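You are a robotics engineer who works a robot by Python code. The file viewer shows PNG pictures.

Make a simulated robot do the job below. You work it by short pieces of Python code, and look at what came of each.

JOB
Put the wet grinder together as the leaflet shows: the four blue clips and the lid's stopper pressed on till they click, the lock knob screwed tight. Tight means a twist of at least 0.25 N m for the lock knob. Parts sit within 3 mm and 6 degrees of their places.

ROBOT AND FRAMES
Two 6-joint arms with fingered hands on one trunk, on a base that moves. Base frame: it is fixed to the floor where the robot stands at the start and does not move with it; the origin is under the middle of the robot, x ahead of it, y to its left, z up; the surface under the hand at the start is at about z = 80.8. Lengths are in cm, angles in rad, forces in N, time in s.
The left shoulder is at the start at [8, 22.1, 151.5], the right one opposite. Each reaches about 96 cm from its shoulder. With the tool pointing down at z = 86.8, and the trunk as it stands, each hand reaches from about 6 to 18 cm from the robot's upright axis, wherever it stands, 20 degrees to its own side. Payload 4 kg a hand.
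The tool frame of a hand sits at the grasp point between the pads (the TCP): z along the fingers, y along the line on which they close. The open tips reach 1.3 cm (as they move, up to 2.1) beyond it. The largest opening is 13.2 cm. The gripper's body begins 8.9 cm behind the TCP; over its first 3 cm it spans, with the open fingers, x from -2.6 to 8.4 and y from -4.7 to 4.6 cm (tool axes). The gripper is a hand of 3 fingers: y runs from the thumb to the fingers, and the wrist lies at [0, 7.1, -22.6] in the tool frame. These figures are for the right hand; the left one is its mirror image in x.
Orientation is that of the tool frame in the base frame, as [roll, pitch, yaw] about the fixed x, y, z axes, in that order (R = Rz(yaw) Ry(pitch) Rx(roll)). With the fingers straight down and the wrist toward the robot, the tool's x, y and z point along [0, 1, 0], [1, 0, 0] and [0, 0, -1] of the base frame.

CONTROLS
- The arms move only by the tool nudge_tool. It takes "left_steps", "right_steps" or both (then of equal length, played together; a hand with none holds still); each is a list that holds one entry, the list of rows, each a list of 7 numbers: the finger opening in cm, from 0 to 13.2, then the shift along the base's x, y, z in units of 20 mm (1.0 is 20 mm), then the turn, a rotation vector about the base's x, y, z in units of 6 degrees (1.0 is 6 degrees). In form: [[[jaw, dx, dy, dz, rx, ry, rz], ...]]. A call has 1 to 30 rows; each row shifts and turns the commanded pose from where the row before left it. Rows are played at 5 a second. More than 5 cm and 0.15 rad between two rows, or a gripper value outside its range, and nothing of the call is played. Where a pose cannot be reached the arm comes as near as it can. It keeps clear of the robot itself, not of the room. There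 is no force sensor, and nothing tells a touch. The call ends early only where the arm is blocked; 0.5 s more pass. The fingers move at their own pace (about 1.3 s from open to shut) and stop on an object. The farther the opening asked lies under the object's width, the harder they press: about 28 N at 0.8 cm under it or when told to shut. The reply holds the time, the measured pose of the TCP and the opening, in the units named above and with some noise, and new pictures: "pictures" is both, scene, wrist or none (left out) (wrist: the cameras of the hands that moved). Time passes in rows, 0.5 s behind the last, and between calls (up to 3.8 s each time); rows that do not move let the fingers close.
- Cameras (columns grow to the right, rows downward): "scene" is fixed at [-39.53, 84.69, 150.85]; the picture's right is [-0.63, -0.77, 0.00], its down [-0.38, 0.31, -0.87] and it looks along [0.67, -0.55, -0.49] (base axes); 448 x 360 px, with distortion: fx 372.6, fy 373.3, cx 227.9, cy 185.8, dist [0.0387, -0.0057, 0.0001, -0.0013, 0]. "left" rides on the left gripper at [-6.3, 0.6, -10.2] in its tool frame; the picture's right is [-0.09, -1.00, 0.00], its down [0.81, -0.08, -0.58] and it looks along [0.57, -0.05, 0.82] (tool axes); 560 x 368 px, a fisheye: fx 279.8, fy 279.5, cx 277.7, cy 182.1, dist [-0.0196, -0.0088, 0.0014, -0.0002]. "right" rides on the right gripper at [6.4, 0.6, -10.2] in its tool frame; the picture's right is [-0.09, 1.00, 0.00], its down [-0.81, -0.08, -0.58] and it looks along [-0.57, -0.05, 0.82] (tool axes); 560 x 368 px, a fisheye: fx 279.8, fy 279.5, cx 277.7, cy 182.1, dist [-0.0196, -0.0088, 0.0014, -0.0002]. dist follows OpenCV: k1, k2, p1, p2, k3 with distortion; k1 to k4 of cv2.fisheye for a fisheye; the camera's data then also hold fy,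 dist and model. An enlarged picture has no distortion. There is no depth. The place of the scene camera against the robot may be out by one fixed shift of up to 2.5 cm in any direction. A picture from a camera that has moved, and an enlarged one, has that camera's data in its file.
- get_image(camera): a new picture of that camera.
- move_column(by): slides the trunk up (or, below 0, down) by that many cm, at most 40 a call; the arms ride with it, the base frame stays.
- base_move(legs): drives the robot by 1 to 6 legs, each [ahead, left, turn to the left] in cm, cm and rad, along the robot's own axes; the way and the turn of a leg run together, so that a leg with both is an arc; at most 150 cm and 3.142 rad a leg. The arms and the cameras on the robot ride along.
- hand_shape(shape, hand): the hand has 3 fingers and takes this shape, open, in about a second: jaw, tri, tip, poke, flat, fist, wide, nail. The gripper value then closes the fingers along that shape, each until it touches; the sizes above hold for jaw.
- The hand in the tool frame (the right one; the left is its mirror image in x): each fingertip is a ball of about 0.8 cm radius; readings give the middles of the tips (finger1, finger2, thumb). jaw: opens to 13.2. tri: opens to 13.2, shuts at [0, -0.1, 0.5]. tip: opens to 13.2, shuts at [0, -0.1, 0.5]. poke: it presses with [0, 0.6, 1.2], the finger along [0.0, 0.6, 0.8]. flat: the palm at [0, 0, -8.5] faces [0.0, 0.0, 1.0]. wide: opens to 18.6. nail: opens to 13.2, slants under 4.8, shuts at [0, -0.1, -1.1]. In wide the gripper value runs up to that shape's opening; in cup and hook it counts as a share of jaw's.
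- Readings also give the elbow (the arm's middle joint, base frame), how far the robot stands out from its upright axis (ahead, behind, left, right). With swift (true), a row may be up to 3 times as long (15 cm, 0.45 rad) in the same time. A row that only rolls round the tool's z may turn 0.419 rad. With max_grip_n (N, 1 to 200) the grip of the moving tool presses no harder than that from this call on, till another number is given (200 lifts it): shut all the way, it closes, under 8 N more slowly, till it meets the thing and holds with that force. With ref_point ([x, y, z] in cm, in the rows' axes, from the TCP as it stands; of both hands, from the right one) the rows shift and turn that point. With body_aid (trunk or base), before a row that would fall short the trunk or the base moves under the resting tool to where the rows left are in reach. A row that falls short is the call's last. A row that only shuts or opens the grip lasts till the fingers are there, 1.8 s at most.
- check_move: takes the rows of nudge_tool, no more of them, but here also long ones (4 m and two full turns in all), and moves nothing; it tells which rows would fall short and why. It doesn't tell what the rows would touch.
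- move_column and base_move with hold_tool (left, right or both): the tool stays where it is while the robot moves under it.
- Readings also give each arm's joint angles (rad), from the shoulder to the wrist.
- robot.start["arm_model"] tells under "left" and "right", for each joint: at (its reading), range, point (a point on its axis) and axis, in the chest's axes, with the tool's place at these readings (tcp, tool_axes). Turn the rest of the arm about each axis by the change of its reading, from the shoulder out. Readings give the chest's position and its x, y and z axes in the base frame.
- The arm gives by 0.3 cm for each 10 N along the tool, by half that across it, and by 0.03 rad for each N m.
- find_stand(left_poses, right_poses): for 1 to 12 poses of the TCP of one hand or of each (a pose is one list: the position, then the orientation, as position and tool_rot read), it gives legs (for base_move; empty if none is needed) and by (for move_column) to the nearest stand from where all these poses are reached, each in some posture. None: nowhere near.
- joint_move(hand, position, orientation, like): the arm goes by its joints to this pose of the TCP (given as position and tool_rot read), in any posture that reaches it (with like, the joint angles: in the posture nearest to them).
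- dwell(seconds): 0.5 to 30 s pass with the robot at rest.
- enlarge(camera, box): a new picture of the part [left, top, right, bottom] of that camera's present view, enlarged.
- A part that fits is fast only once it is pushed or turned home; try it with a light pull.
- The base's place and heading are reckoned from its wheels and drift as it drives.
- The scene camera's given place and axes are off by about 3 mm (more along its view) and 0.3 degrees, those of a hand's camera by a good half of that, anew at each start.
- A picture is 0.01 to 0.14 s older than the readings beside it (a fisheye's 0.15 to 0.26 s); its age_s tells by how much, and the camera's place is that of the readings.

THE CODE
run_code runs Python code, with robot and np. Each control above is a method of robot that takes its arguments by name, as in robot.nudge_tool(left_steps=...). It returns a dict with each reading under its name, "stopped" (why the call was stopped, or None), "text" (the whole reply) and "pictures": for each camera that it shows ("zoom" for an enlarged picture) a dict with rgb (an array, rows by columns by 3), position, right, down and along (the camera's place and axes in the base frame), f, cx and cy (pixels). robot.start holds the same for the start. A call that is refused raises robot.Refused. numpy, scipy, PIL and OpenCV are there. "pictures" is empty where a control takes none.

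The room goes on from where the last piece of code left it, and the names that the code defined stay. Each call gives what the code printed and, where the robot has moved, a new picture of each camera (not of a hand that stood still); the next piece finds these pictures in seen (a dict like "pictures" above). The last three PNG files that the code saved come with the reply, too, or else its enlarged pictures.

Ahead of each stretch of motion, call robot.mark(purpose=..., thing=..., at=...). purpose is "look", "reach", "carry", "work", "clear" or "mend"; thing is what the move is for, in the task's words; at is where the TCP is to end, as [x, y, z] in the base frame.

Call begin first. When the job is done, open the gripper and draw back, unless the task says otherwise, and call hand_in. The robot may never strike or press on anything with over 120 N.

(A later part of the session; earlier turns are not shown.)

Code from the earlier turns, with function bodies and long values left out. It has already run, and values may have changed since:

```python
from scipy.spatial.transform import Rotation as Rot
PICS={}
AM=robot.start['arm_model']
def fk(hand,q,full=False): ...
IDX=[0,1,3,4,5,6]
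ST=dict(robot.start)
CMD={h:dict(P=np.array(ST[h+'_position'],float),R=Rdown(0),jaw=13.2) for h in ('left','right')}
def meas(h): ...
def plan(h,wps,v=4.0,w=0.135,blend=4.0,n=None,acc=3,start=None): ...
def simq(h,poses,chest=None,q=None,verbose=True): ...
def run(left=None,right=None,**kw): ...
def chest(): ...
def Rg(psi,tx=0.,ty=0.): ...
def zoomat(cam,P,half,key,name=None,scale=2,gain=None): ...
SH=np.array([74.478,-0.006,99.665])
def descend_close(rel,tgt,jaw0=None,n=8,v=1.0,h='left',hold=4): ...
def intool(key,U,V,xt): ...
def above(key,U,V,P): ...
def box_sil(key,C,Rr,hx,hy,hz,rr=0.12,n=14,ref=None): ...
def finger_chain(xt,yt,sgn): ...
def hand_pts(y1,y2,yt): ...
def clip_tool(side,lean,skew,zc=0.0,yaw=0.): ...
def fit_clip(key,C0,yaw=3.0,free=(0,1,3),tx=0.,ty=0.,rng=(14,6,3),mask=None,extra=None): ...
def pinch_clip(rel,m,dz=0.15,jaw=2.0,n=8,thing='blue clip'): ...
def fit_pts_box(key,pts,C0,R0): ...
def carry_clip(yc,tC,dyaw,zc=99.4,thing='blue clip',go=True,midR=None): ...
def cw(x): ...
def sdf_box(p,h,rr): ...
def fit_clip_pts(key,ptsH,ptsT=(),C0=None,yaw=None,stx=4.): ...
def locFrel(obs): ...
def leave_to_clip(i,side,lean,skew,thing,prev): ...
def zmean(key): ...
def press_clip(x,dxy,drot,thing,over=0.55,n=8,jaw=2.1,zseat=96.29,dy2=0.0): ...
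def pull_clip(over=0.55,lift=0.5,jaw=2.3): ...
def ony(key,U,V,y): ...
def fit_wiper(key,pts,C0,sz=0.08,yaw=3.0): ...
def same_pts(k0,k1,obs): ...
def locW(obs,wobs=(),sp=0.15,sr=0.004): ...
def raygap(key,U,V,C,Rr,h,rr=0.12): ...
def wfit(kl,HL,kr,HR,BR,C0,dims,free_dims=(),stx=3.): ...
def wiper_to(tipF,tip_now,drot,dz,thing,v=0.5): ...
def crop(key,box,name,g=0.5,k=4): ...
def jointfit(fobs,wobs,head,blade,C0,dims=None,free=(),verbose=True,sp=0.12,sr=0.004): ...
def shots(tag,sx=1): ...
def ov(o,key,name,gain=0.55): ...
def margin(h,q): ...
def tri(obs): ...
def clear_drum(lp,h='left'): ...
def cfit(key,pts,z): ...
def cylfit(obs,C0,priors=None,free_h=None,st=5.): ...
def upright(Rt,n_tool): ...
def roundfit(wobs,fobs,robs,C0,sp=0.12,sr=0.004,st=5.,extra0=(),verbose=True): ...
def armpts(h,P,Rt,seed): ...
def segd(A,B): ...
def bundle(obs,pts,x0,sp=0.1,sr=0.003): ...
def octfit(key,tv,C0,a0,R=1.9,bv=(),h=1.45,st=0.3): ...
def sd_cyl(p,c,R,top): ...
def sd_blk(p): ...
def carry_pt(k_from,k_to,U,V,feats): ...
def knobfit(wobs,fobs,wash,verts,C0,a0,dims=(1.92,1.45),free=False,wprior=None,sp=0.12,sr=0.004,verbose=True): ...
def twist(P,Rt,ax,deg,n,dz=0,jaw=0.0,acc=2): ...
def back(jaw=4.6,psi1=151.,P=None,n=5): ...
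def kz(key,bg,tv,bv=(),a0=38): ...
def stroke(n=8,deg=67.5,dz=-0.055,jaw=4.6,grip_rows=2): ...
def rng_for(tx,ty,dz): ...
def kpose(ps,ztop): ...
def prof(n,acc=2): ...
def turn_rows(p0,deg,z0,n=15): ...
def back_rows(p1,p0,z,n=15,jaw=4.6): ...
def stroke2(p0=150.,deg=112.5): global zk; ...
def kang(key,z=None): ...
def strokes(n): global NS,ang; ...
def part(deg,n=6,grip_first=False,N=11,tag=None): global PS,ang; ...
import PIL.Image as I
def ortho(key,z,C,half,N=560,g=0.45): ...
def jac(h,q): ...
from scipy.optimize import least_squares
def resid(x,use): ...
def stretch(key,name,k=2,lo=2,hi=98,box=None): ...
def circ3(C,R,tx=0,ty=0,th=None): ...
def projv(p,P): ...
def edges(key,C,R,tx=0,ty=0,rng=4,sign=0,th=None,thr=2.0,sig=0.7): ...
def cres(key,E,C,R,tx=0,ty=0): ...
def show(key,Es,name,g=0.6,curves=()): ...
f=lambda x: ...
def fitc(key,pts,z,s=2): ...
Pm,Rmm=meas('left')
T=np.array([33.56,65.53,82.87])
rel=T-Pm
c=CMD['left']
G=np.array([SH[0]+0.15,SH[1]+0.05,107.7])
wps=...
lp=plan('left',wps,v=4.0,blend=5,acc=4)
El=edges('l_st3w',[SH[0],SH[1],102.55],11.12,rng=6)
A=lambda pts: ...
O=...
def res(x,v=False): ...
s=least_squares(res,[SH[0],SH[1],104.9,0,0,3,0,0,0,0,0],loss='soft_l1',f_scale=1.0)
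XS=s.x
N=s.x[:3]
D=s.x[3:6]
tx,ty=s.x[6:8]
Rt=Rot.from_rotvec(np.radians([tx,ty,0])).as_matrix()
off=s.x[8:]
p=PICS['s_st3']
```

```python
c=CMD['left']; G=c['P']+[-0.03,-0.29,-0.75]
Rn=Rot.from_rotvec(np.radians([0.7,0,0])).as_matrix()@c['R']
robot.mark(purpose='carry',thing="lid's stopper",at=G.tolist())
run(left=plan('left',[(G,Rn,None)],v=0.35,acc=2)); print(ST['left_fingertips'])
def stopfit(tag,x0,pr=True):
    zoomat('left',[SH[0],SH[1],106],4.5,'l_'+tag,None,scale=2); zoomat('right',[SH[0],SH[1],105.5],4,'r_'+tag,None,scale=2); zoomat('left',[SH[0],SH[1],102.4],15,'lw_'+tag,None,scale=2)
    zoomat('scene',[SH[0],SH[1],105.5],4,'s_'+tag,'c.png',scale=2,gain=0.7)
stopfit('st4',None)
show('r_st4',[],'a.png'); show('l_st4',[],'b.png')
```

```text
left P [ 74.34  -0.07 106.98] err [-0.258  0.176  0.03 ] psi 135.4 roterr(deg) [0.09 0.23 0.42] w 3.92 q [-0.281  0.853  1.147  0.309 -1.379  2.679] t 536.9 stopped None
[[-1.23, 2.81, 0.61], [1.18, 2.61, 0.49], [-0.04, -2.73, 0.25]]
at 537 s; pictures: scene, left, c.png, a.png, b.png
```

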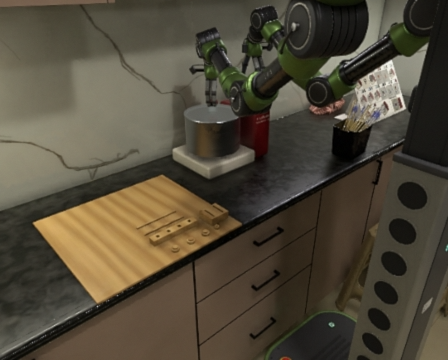

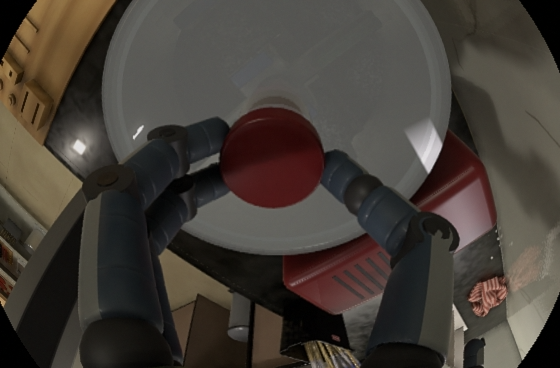

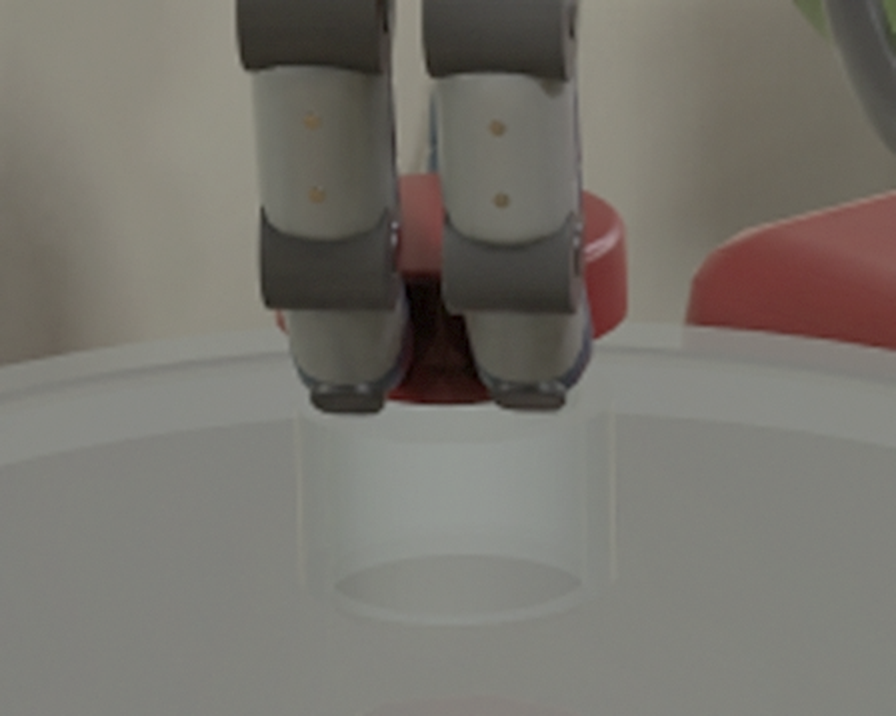

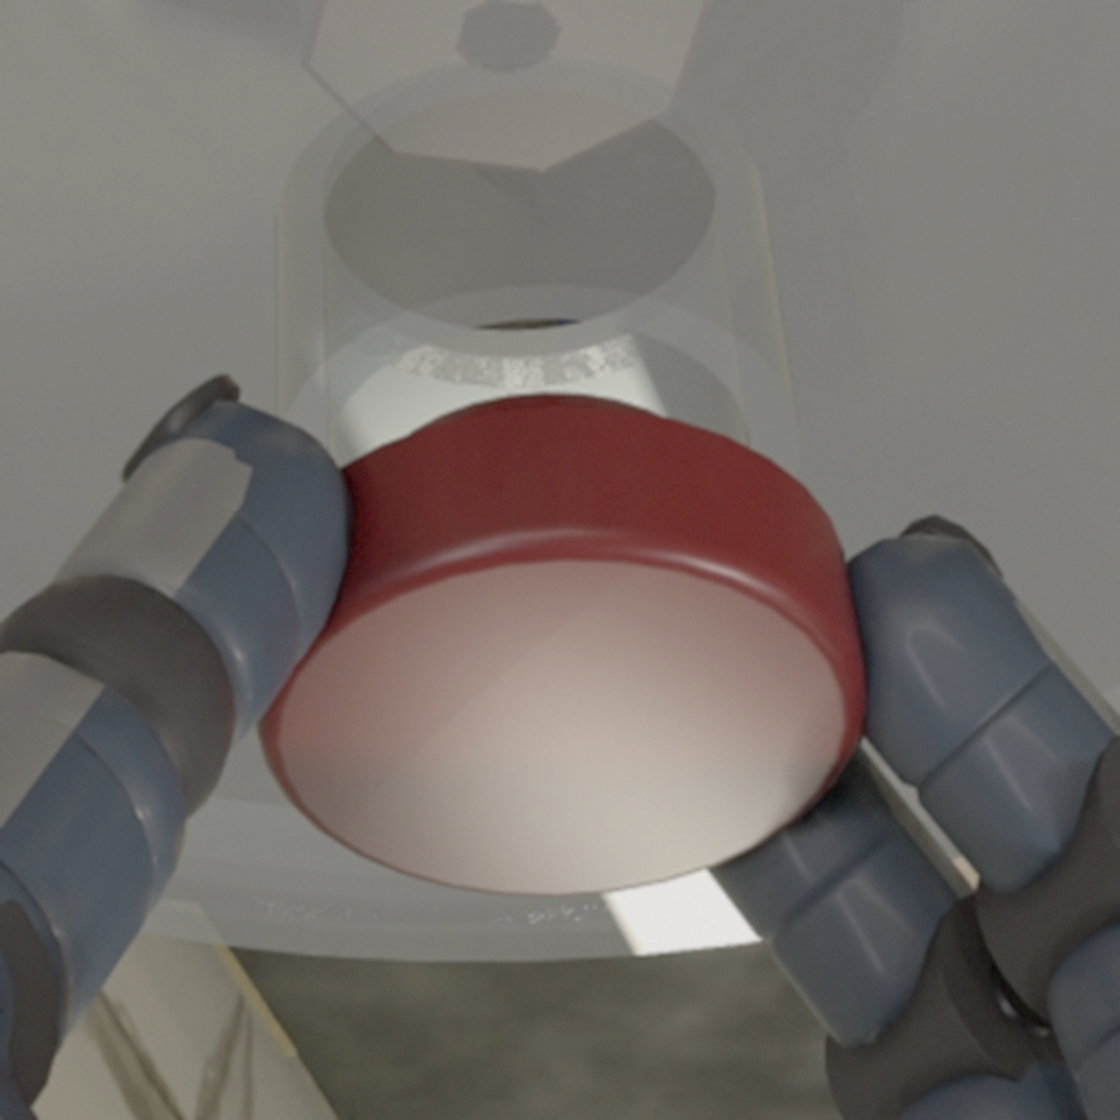

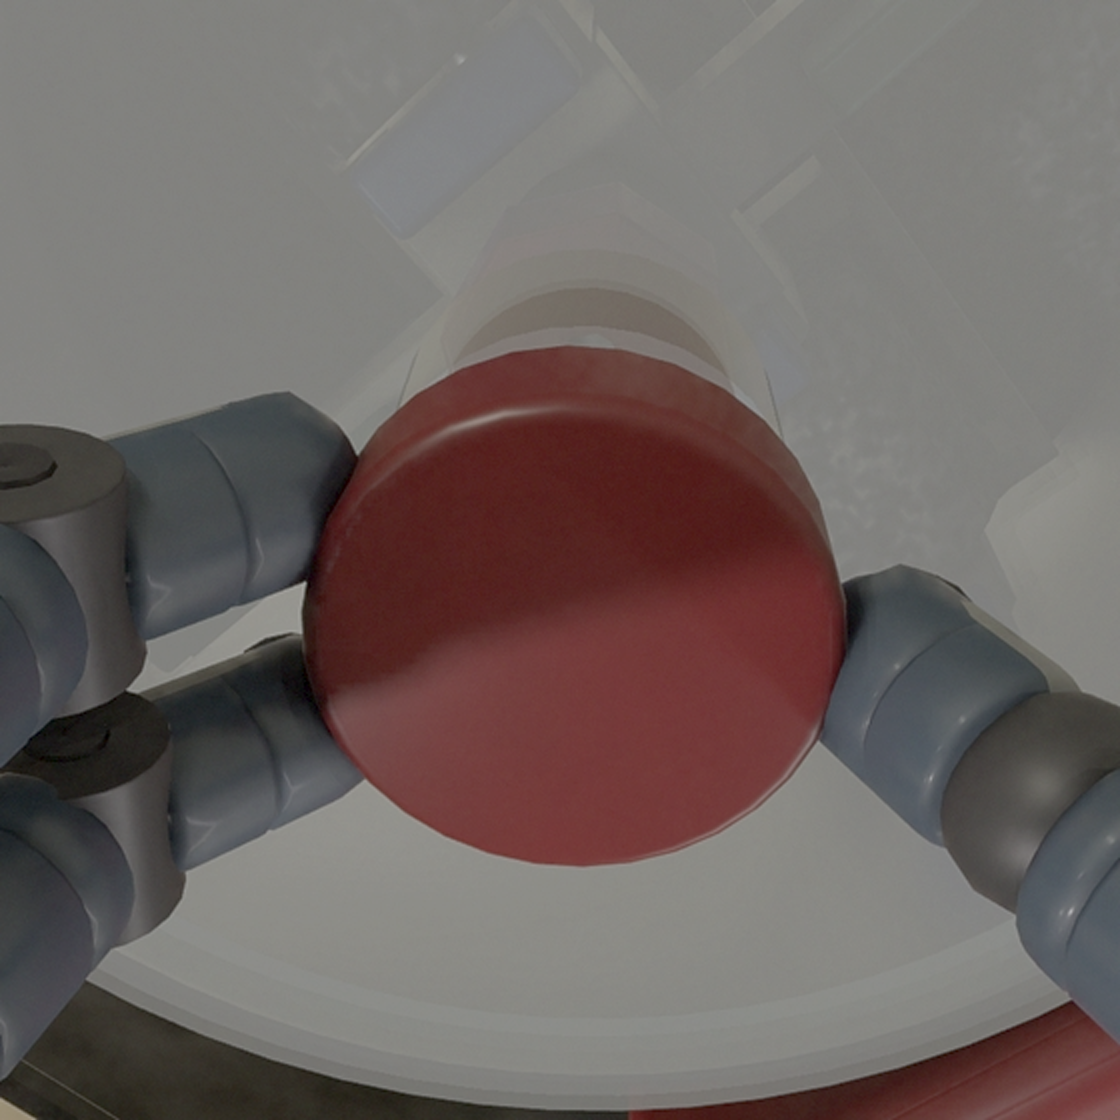

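```python
El=edges('lw_st4',[SH[0],SH[1],102.65],11.12,rng=6)
O=[('l_st4','s',2.275,0.1,A([(302,620),(846,620),(582,866),(385,795),(780,790),(480,848),(690,845)])),
   ('l_st4','s',2.275,1.2,A([(572,346),(450,372),(700,375),(385,422),(790,450)])),
   ('l_st4','n',1.65,2.37+0.2,A([(587,288),(480,328),(700,335)])),
   ('l_st4','n',2.08,2.37,A([(587,250)])),
   ('l_st4','n',2.08,0,A([(585,326),(510,337),(680,346)])),
   ('r_st4','s',2.275,0.1,A([(260,735),(550,894),(400,868),(700,868),(864,710),(300,808),(820,795)])),
   ('r_st4','s',2.275,1.2,A([(550,403),(420,430),(700,428),(800,485),(360,460)])),
   ('r_st4','n',1.65,2.37+0.2,A([(520,329),(325,218),(715,193)])),
   ('r_st4','n',2.08,0,A([(530,283),(310,378),(760,362)])),
   ('r_st4','n',1.65,0,A([(530,319),(345,415),(730,410)]))]
def res(x,v=False,wk='lw_st4'):
    N=x[:3]; D=x[3:6]; tx,ty=x[6:8]; off=x[8:11]; out=[]
    Rt=Rot.from_rotvec(np.radians([tx,ty,0])).as_matrix()
    for k,w,R,d,E in O:
        o=off if k[0]=='r' else 0
        r=cres(k,E,N+o-[0,0,d],R) if w=='n' else cres(k,E,N+D+o-Rt@[0,0,d],R,tx,ty)
        if v: print(k,w,R,r.round(1))
        out+=list(r)
    out+=list(cres(wk,El,N-[0,0,2.37],11.12)*0.7)
    return np.r_[out,off/0.3]
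s=least_squares(res,XS+[0,0,0,0,-0.25,-0.75,0,0,0,0,0],loss='soft_l1',f_scale=1.0); print(s.x); res(s.x,True); XS=s.x
N=s.x[:3]; D=s.x[3:6]; tx,ty=s.x[6:8]; Rt=Rot.from_rotvec(np.radians([tx,ty,0])).as_matrix()
print('plug bottom rel neck',D-Rt@[0,0,2.0])
p=PICS['s_st4']; print('scene offset predicted px', (projv(p,N+D-Rt@[0,0,1.2])-projv(p,N))*2)
```

```text
[ 74.567  -0.096 104.936   0.      0.081   2.447   0.072  -0.415  -0.093   0.192  -0.092]
l_st4 s 2.275 [ 2.1  0.4  0.3  1.9 -0.2  1.5  0.5]
l_st4 s 2.275 [ 0.7 -0.1  0.1  1.5  0. ]
l_st4 n 1.65 [ 1.5 -0.7  0.4]
l_st4 n 2.08 [0.5]
l_st4 n 2.08 [ 0.3  0.2 -0.3]
r_st4 s 2.275 [ 0.1 -0.6  1.1 -0.4 -0.7  1.4  0. ]
r_st4 s 2.275 [-1.2  0.4  1.2  0.6  1.8]
r_st4 n 1.65 [ 3.2 -1.7 -2.3]
r_st4 n 2.08 [-0.6 -0.3  1.7]
r_st4 n 1.65 [-1.   0.2  2.6]
plug bottom rel neck [0.015 0.083 0.447]
scene offset predicted px [[ -7.413 -92.378]]
at 537 s; pictures: none, as the robot has not moved
```

```python
c=CMD['left']; G=c['P']+[0.0,-0.06,-0.85]
robot.mark(purpose='carry',thing="lid's stopper",at=G.tolist())
run(left=[(c['P']+[0,-0.06,-0.15],c['R'],0.0),(c['P']+[0,-0.06,-0.4],c['R'],0.0),(c['P']+[0,-0.06,-0.65],c['R'],0.0),(G,c['R'],0.0)]); print(ST['left_fingertips'])
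stopfit('st5',None)
show('r_st5',[],'a.png'); show('l_st5',[],'b.png')
```

```text
left P [ 74.45  -0.4  105.96] err [-0.148 -0.094 -0.14 ] psi 135.4 roterr(deg) [0.09 0.23 0.42] w 3.92 q [-0.283  0.848  1.131  0.309 -1.36   2.674] t 538.1 stopped None
[[-1.23, 2.81, 0.61], [1.18, 2.61, 0.49], [-0.04, -2.73, 0.25]]
at 538 s; pictures: scene, left, c.png, a.png, b.png
```

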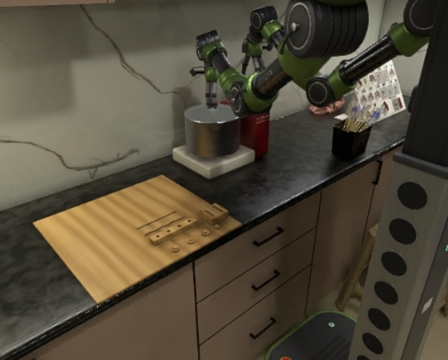

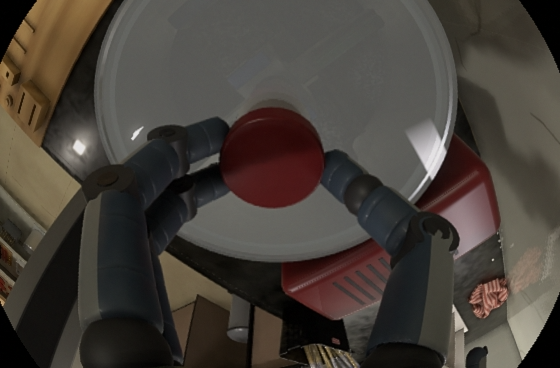

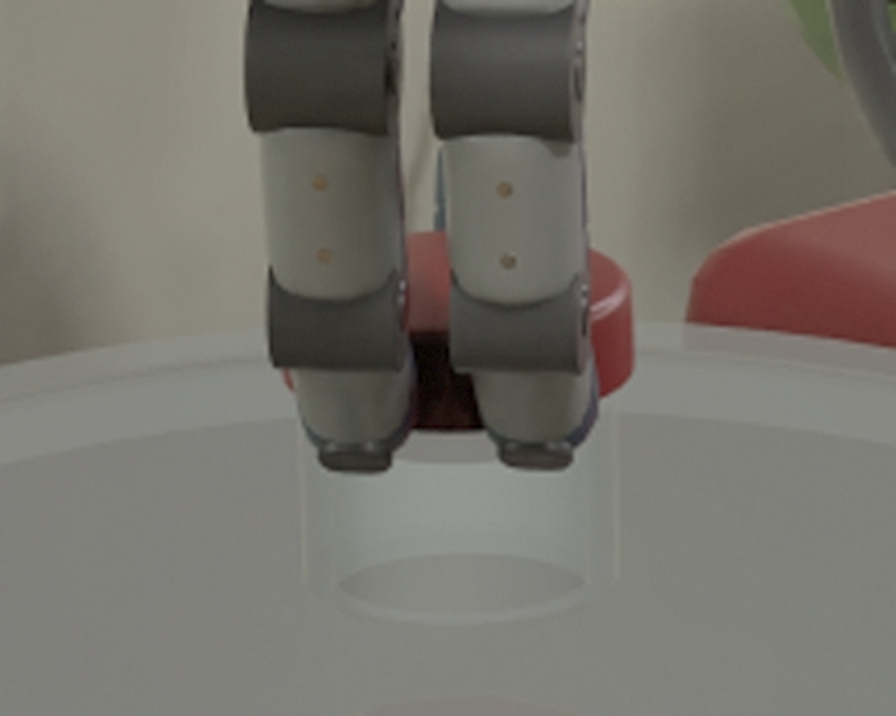

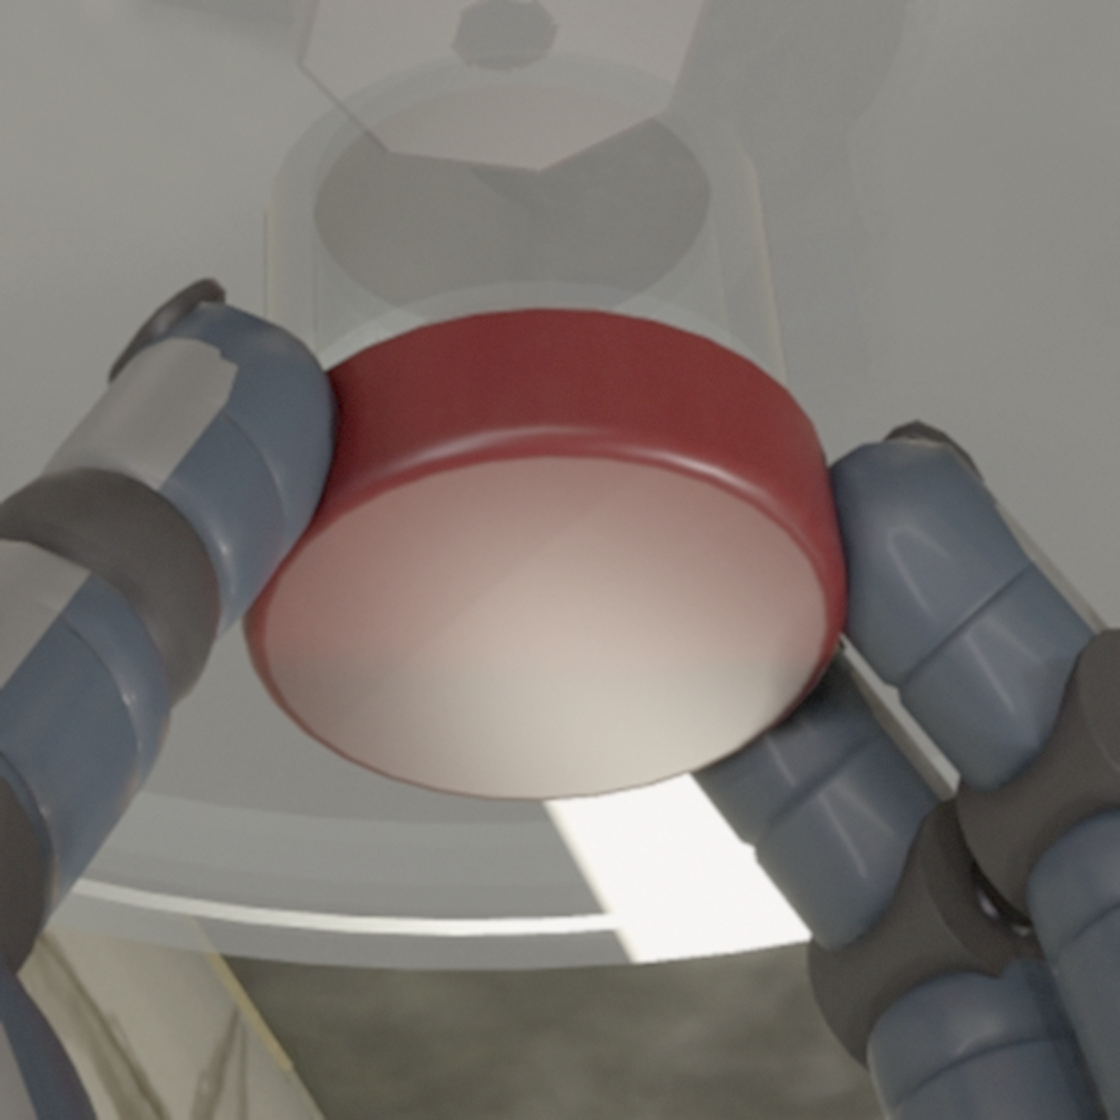

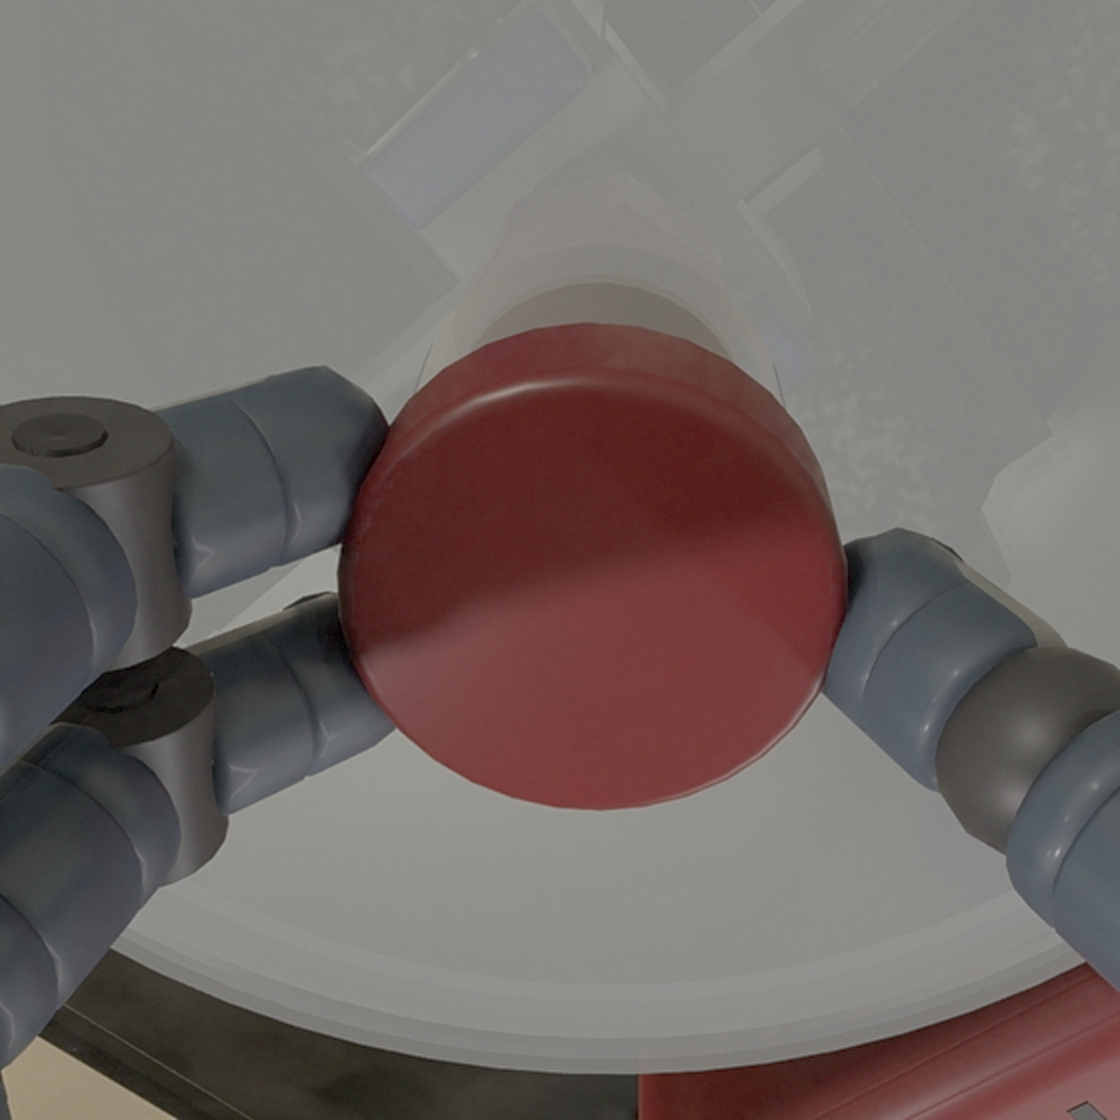

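```python
c=CMD['left']; Z5=c['P'].copy(); G=c['P']+[0.0,0,-1.05]
robot.mark(purpose='work',thing="lid's stopper",at=G.tolist())
run(left=plan('left',[(G,None,None)],v=0.25,acc=2),max_grip_n=24); print(ST['left_fingertips'])
stopfit('st6',None)
show('r_st6',[],'a.png'); show('l_st6',[],'b.png')
```

```text
left P [ 74.39  -0.33 105.76] err [-0.208 -0.024  0.71 ] psi 135.5 roterr(deg) [0.05 0.11 0.47] w 3.92 q [-0.283  0.846  1.119  0.309 -1.344  2.669] t 539.5 stopped None
[[-1.23, 2.81, 0.61], [1.18, 2.58, 0.43], [-0.04, -2.73, 0.25]]
at 539 s; pictures: scene, left, c.png, a.png, b.png
```

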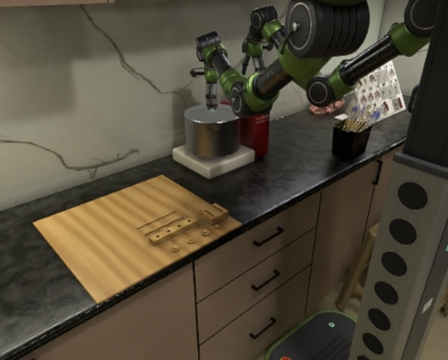

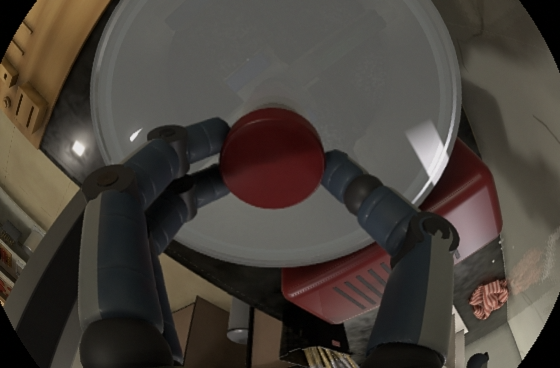

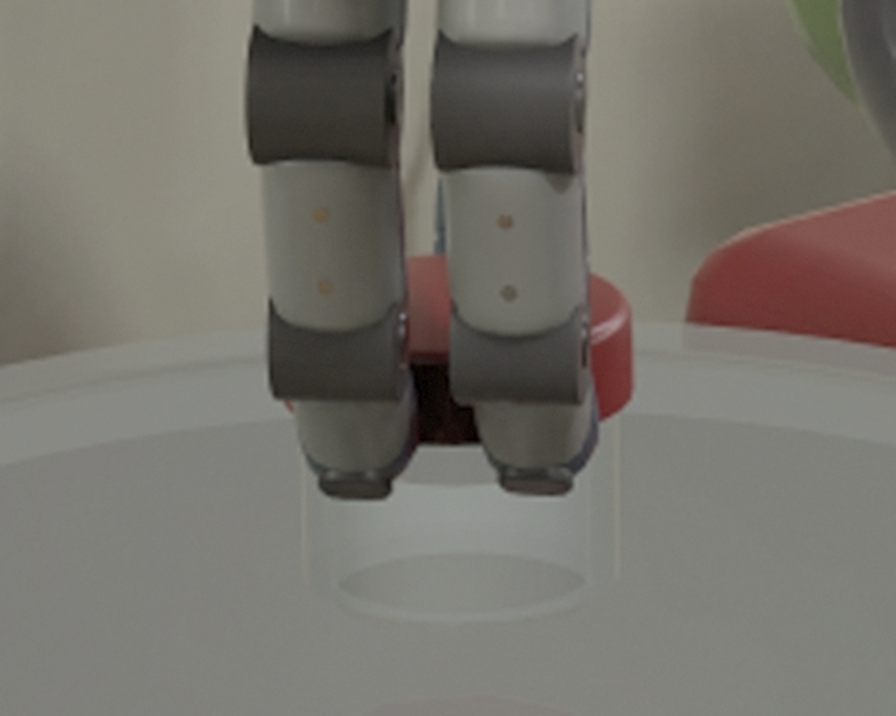

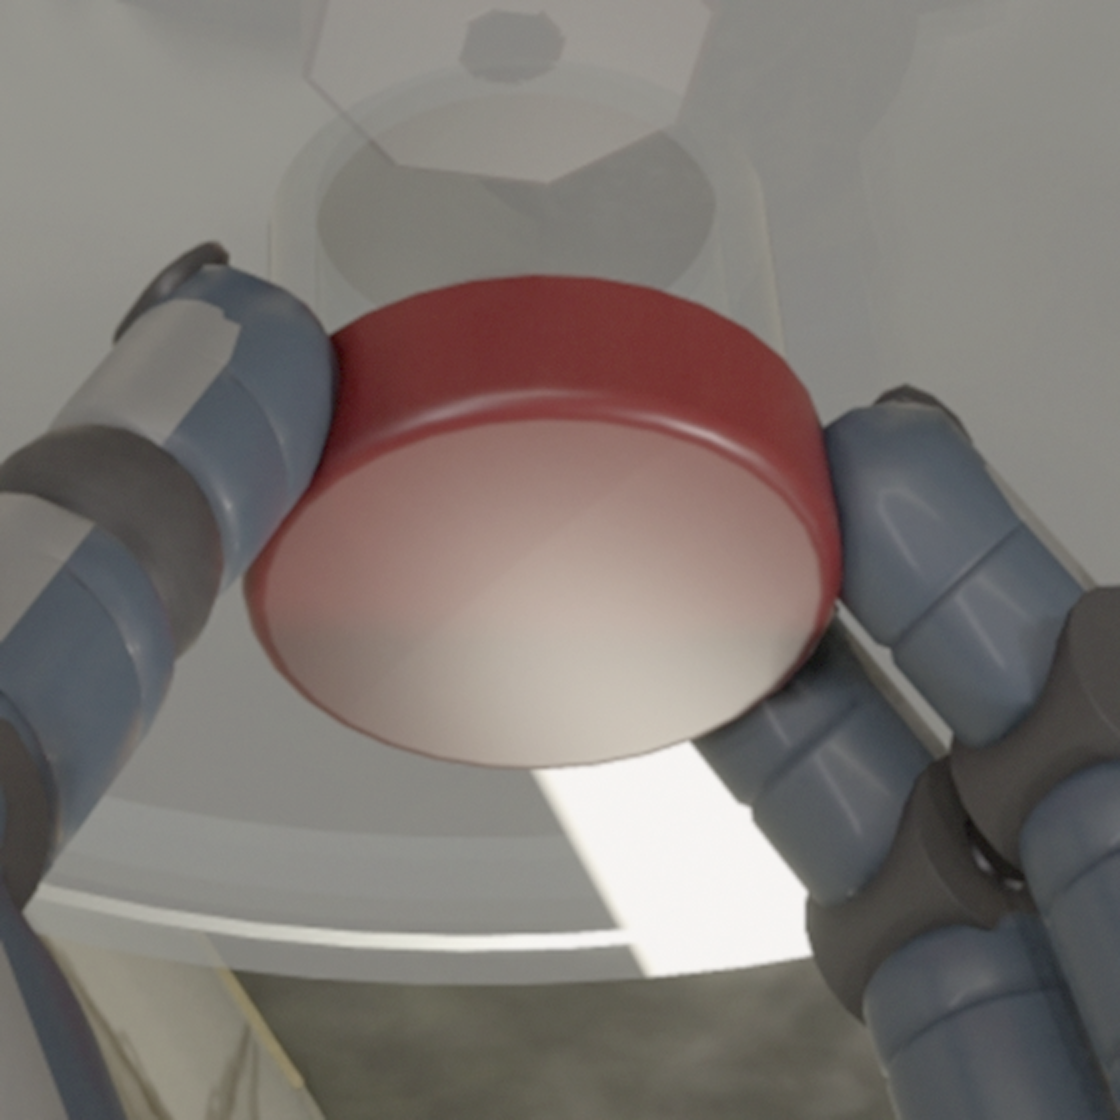

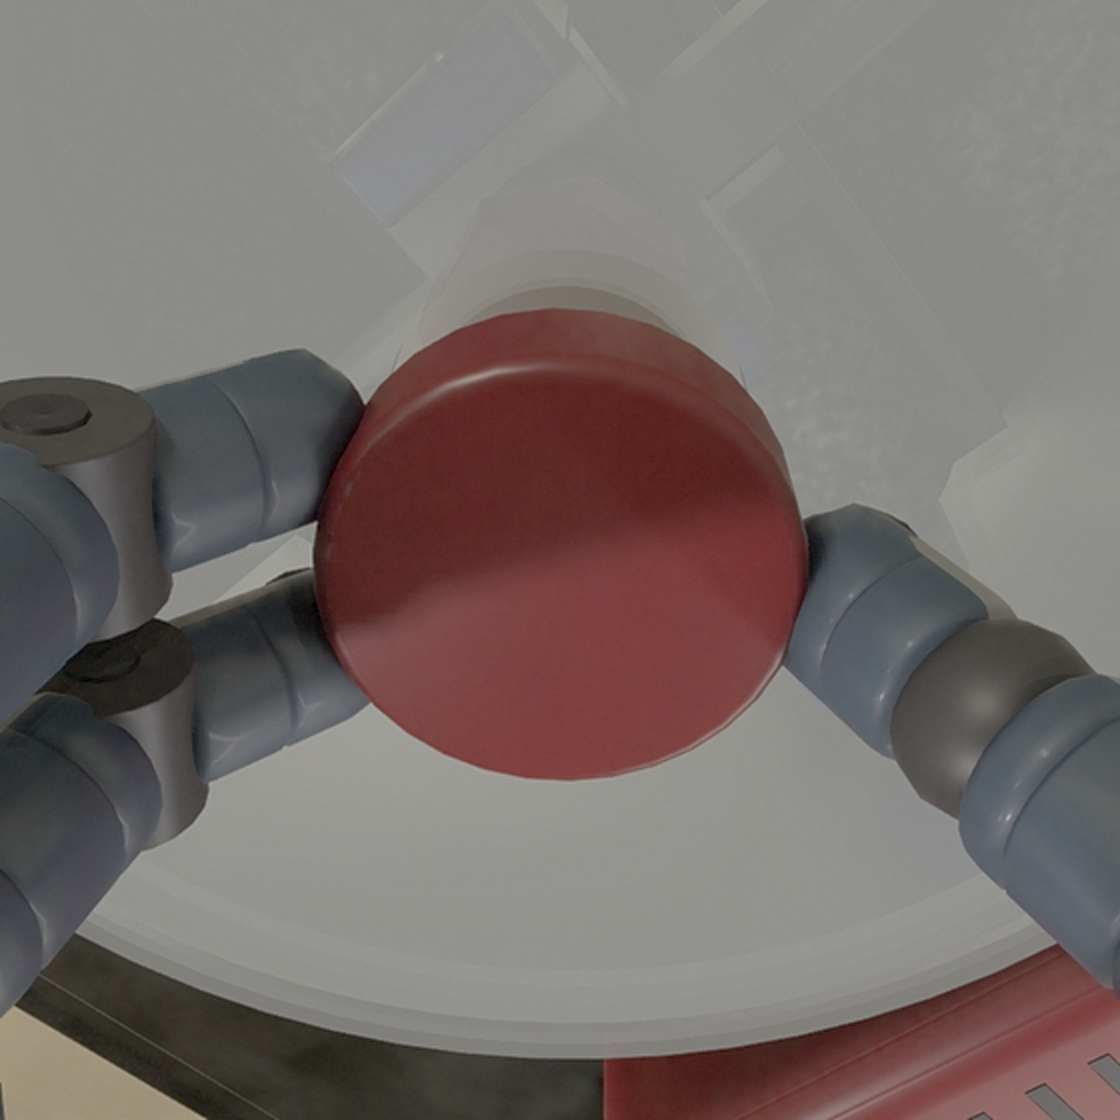

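```python
c=CMD['left']; Z6=c['P'].copy(); G=c['P']+[0.0,0,1.05]
robot.mark(purpose='work',thing="lid's stopper",at=G.tolist())
run(left=plan('left',[(G,None,None)],v=0.35,acc=2)); print(ST['left_fingertips'])
stopfit('st7',None)
show('r_st7',[],'a.png')
I.fromarray(np.hstack([(255*(PICS[k]['rgb']/255.)**0.6).astype(np.uint8) for k in ('s_st5','s_st6','s_st7')])).save('b.png')
```

```text
left P [ 74.46  -0.34 106.11] err [-0.138 -0.034  0.01 ] psi 135.4 roterr(deg) [0.01 0.15 0.42] w 3.94 q [-0.283  0.846  1.133  0.309 -1.36   2.674] t 541.2 stopped None
[[-1.23, 2.81, 0.61], [1.18, 2.58, 0.43], [-0.04, -2.73, 0.25]]
at 541 s; pictures: scene, left, c.png, a.png, b.png
```

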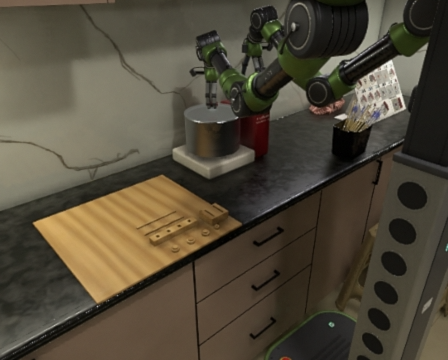

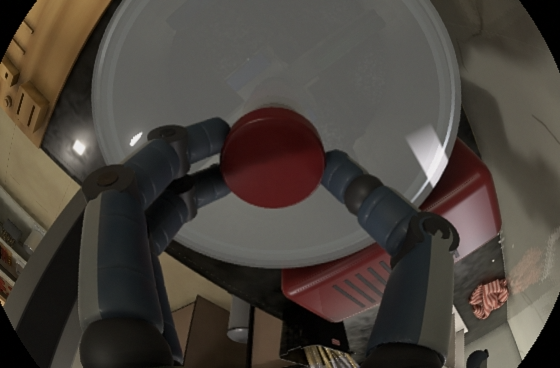

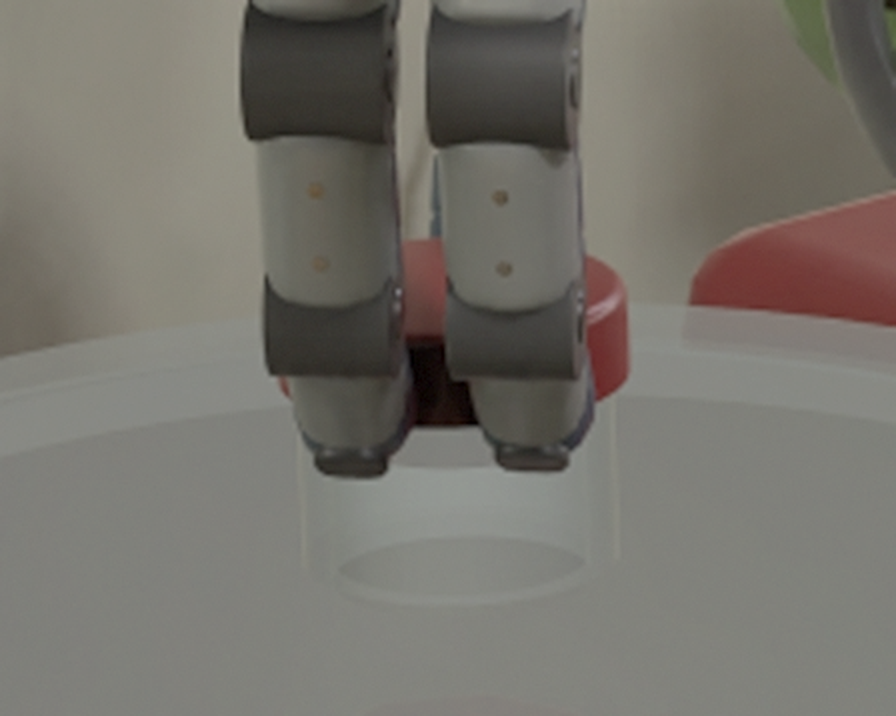

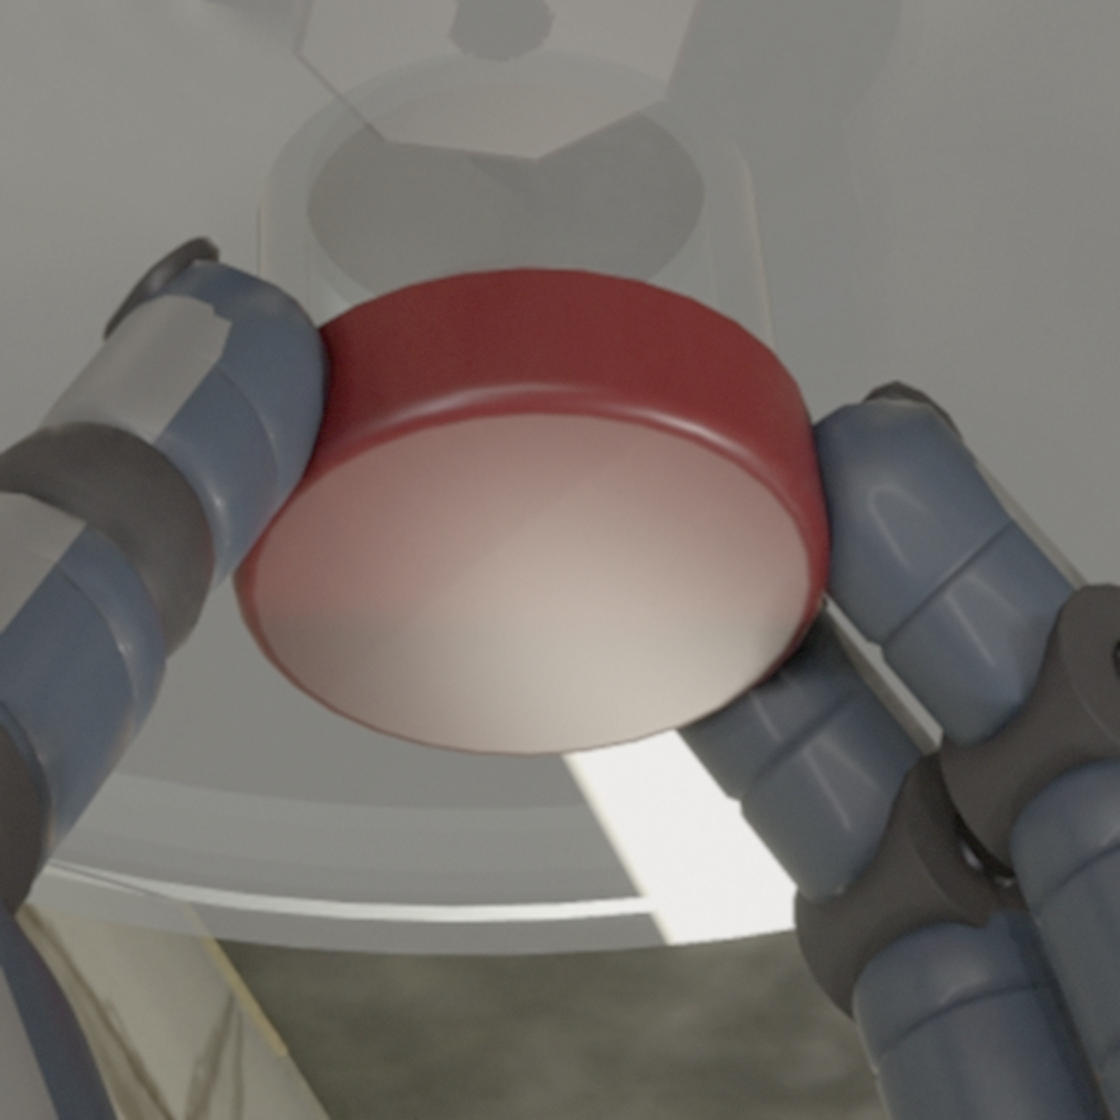

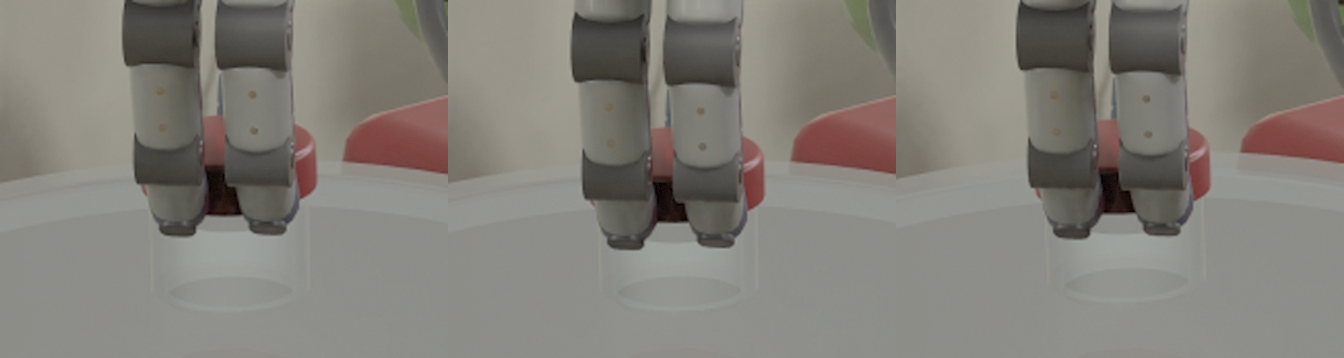

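```python
c=CMD['left']; G=c['P']+[0.0,0.03,-0.65]
robot.mark(purpose='work',thing='lid',at=G.tolist())
run(left=plan('left',[(G,None,None)],v=0.3,acc=2)); print(ST['left_fingertips'])
stopfit('st8',None)
I.fromarray(np.hstack([(255*(PICS[k]['rgb']/255.)**0.6).astype(np.uint8) for k in ('s_st6','s_st7','s_st8')])).save('b.png')
zoomat('right',[SH[0],SH[1],103],14,'r_lid8w','a.png',scale=2,gain=0.7)
# plan the withdrawal
c=CMD['left']; st0=dict(P=c['P']+[0,0,0.35],R=c['R'],jaw=6.2)
lp=plan('left',[(c['P']+[0,0,7.0],None,8.0),([52,20,114],Rg(150),9.0)],v=3.5,blend=5,start=st0); simq('left',lp)
cr=CMD['right']; rp=plan('right',[([52,-22,115],None,None)],v=3.5,n=len(lp)); simq('right',rp)
print(ST['left_elbow'],ST['right_elbow'])
```

```text
left P [ 74.39  -0.46 105.9 ] err [-0.208 -0.184  0.45 ] psi 135.4 roterr(deg) [0.05 0.02 0.41] w 3.94 q [-0.283  0.845  1.124  0.309 -1.349  2.67 ] t 542.1 stopped None
[[-1.23, 2.81, 0.61], [1.18, 2.58, 0.43], [-0.04, -2.73, 0.25]]
left rows 13 max ik err 0.00 at 11 
 min [-0.272  0.41   1.099  0.31  -2.002  2.657] 
 max [ 0.049  0.896  2.235  0.395 -1.354  2.857] 
 end [ 0.049  0.41   2.235  0.395 -2.002  2.857]
right rows 13 max ik err 0.37 at 12 
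 min [-0.113  0.422  1.566 -0.207 -2.003 -3.002] 
 max [-0.049  0.739  2.265 -0.18  -1.635 -2.906] 
 end [-0.049  0.422  2.265 -0.18  -2.003 -3.002]
[37.02, 13.66, 119.18] [35.75, -19.28, 115.77]
at 542 s; pictures: scene, c.png, b.png, a.png
```

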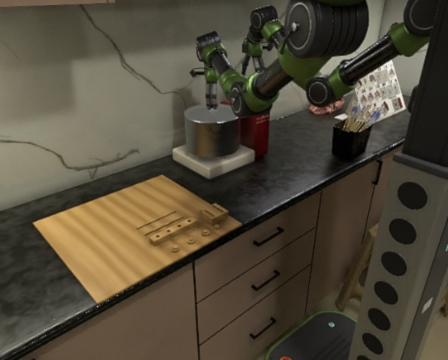

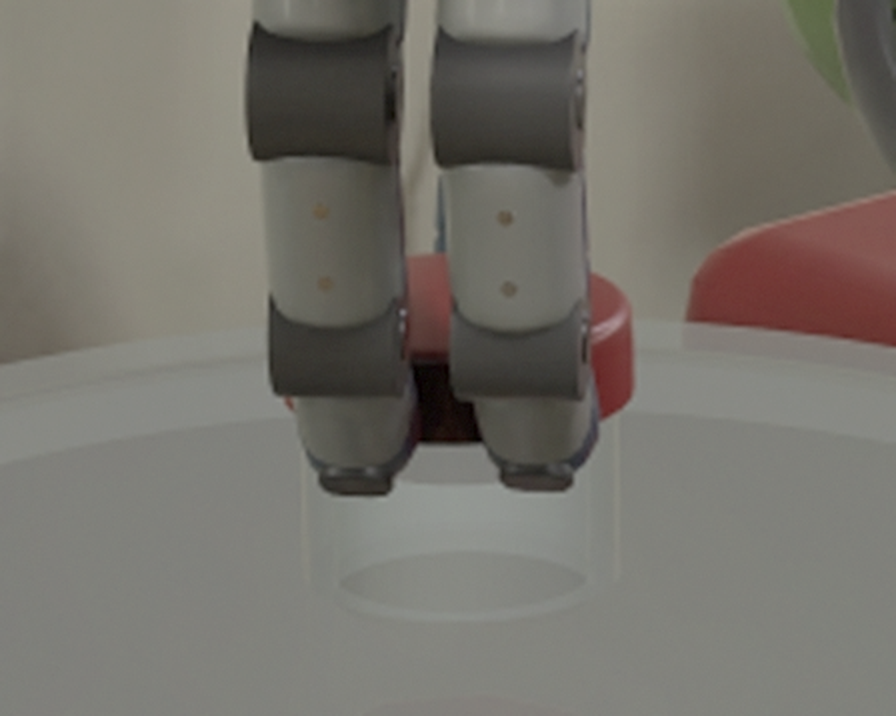

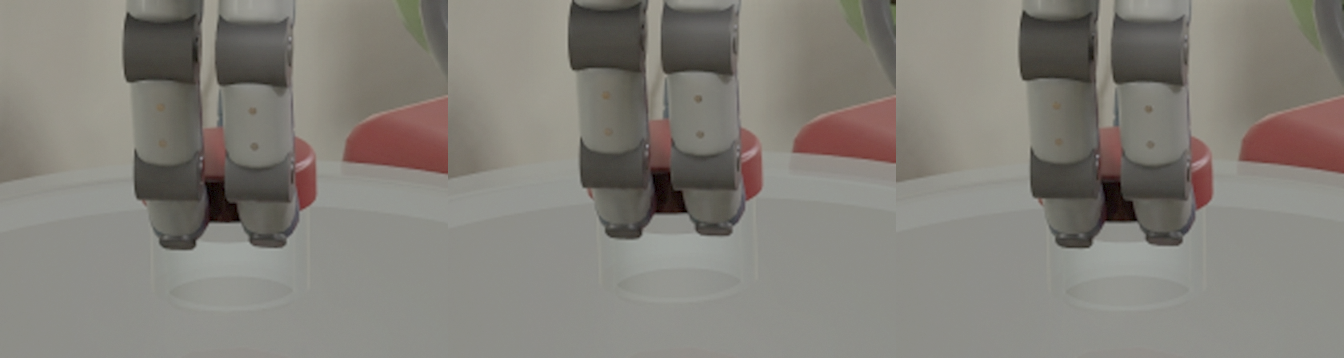

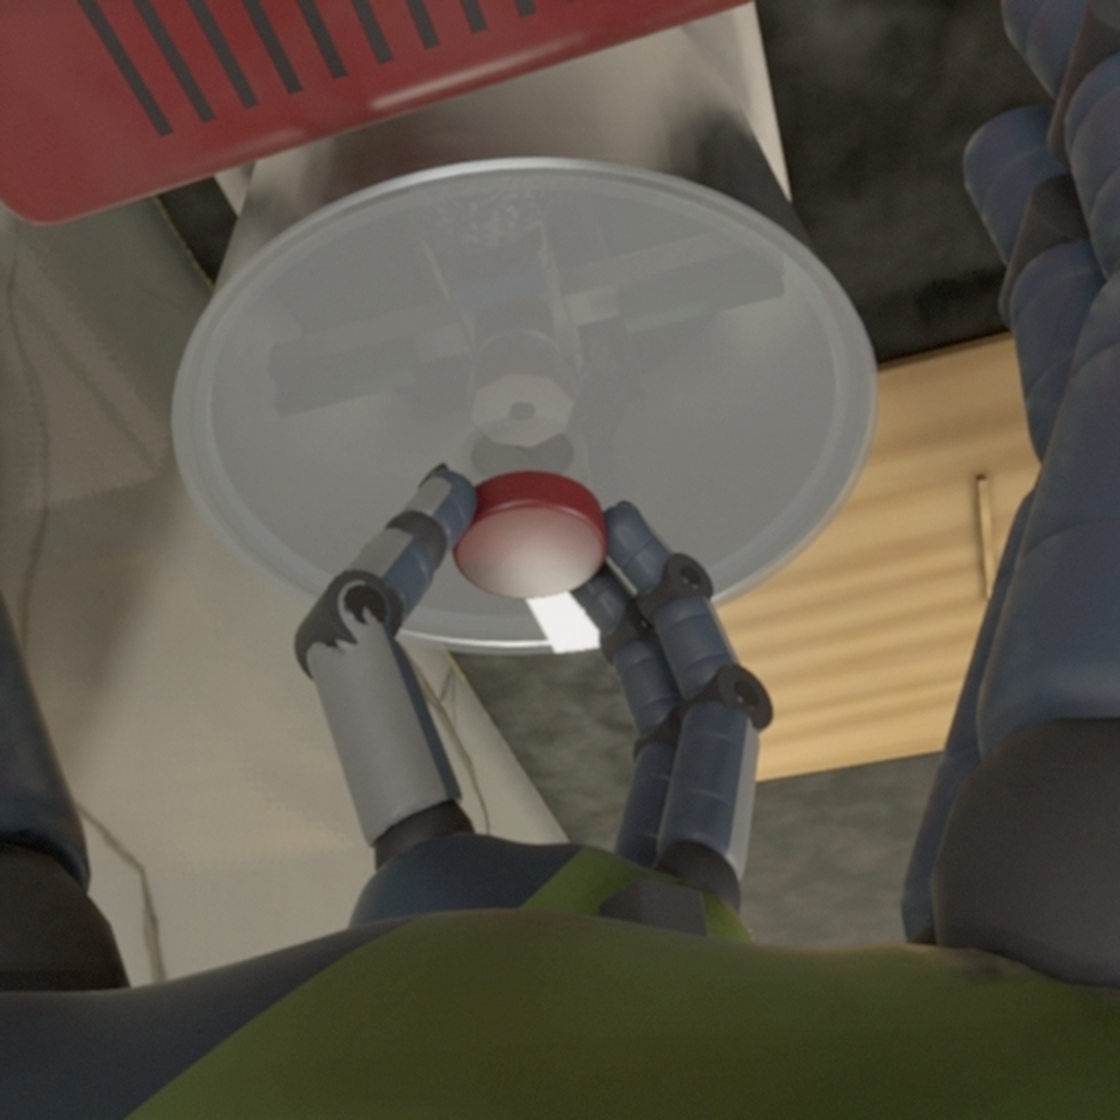

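```python
c=CMD['left']; st0=dict(P=c['P']+[0,0,0.35],R=c['R'],jaw=6.4)
GL=[57,18,113]; GR=[58,-20,114]
lp=plan('left',[(c['P']+[0,0,7.0],None,8.0),(GL,Rg(148),9.0)],v=3.5,blend=5,start=st0); simq('left',lp)
rp=plan('right',[(GR,None,None)],v=3.5,n=len(lp)); q=simq('right',rp)
print([ (pt+chest()).round(1) for pt in fk('right',q,True)[2]])
qq=np.array(AM['right']['range']); ok=(np.minimum(q-qq[:,0],qq[:,1]-q)[IDX]).min(); print('margin',ok)
if ok>0.01:
    robot.mark(purpose='clear',thing="lid's stopper",at=GL)
    run(left=[(c['P']+[0,0,0.2],c['R'],6.4),(c['P']+[0,0,0.35],c['R'],6.4)])
    run(left=lp,right=rp)
    zoomat('scene',[SH[0],SH[1],97],19,'s_end','a.png',scale=2,gain=0.7)
    zoomat('scene',[SH[0],SH[1],104],5,'s_end2','b.png',scale=2,gain=0.7)
```

```text
left rows 12 max ik err 0.00 at 10 
 min [-0.272  0.476  1.098  0.313 -1.899  2.657] 
 max [ 0.002  0.898  2.06   0.371 -1.353  2.82 ] 
 end [ 0.002  0.476  2.06   0.371 -1.899  2.82 ]
right rows 12 max ik err 0.00 at 9 
 min [-0.114  0.503  1.559 -0.207 -1.881 -2.972] 
 max [-0.091  0.742  2.056 -0.203 -1.631 -2.904] 
 end [-0.091  0.503  2.056 -0.203 -1.881 -2.972]
[array([  7.8, -22.5, 151.3]), array([  7.8, -22.5, 141. ]), array([ 13.3, -22. , 131.1]), array([ 29.3, -20.5, 110. ]), array([ 38.4, -19.6, 117.1]), array([ 51.1, -18.5, 136.6]), array([ 55.5, -19.5, 131.2])]
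margin 0.02965183580566455
left P [ 74.42  -0.43 105.73] err [-0.178 -0.154 -0.07 ] psi 135.4 roterr(deg) [0.01 0.15 0.42] w 6.35 q [-0.283  0.843  1.127  0.309 -1.351  2.672] t 543.9 stopped None
left P [ 56.73  17.87 112.96] err [-0.27 -0.13 -0.04] psi 148.1 roterr(deg) [0.27 0.21 0.13] w 9.06 q [-0.012  0.473  2.087  0.358 -1.916  2.833] t 547.2 stopped None
right P [ 58.01 -20.28 113.79] err [ 0.01 -0.28 -0.21] psi 168.2 roterr(deg) [0.04 0.2  0.24] w 13.11 q [-0.079  0.496  2.075 -0.19  -1.887 -2.979] t 547.2 stopped None
at 547 s; pictures: scene, right, left, a.png, b.png
```

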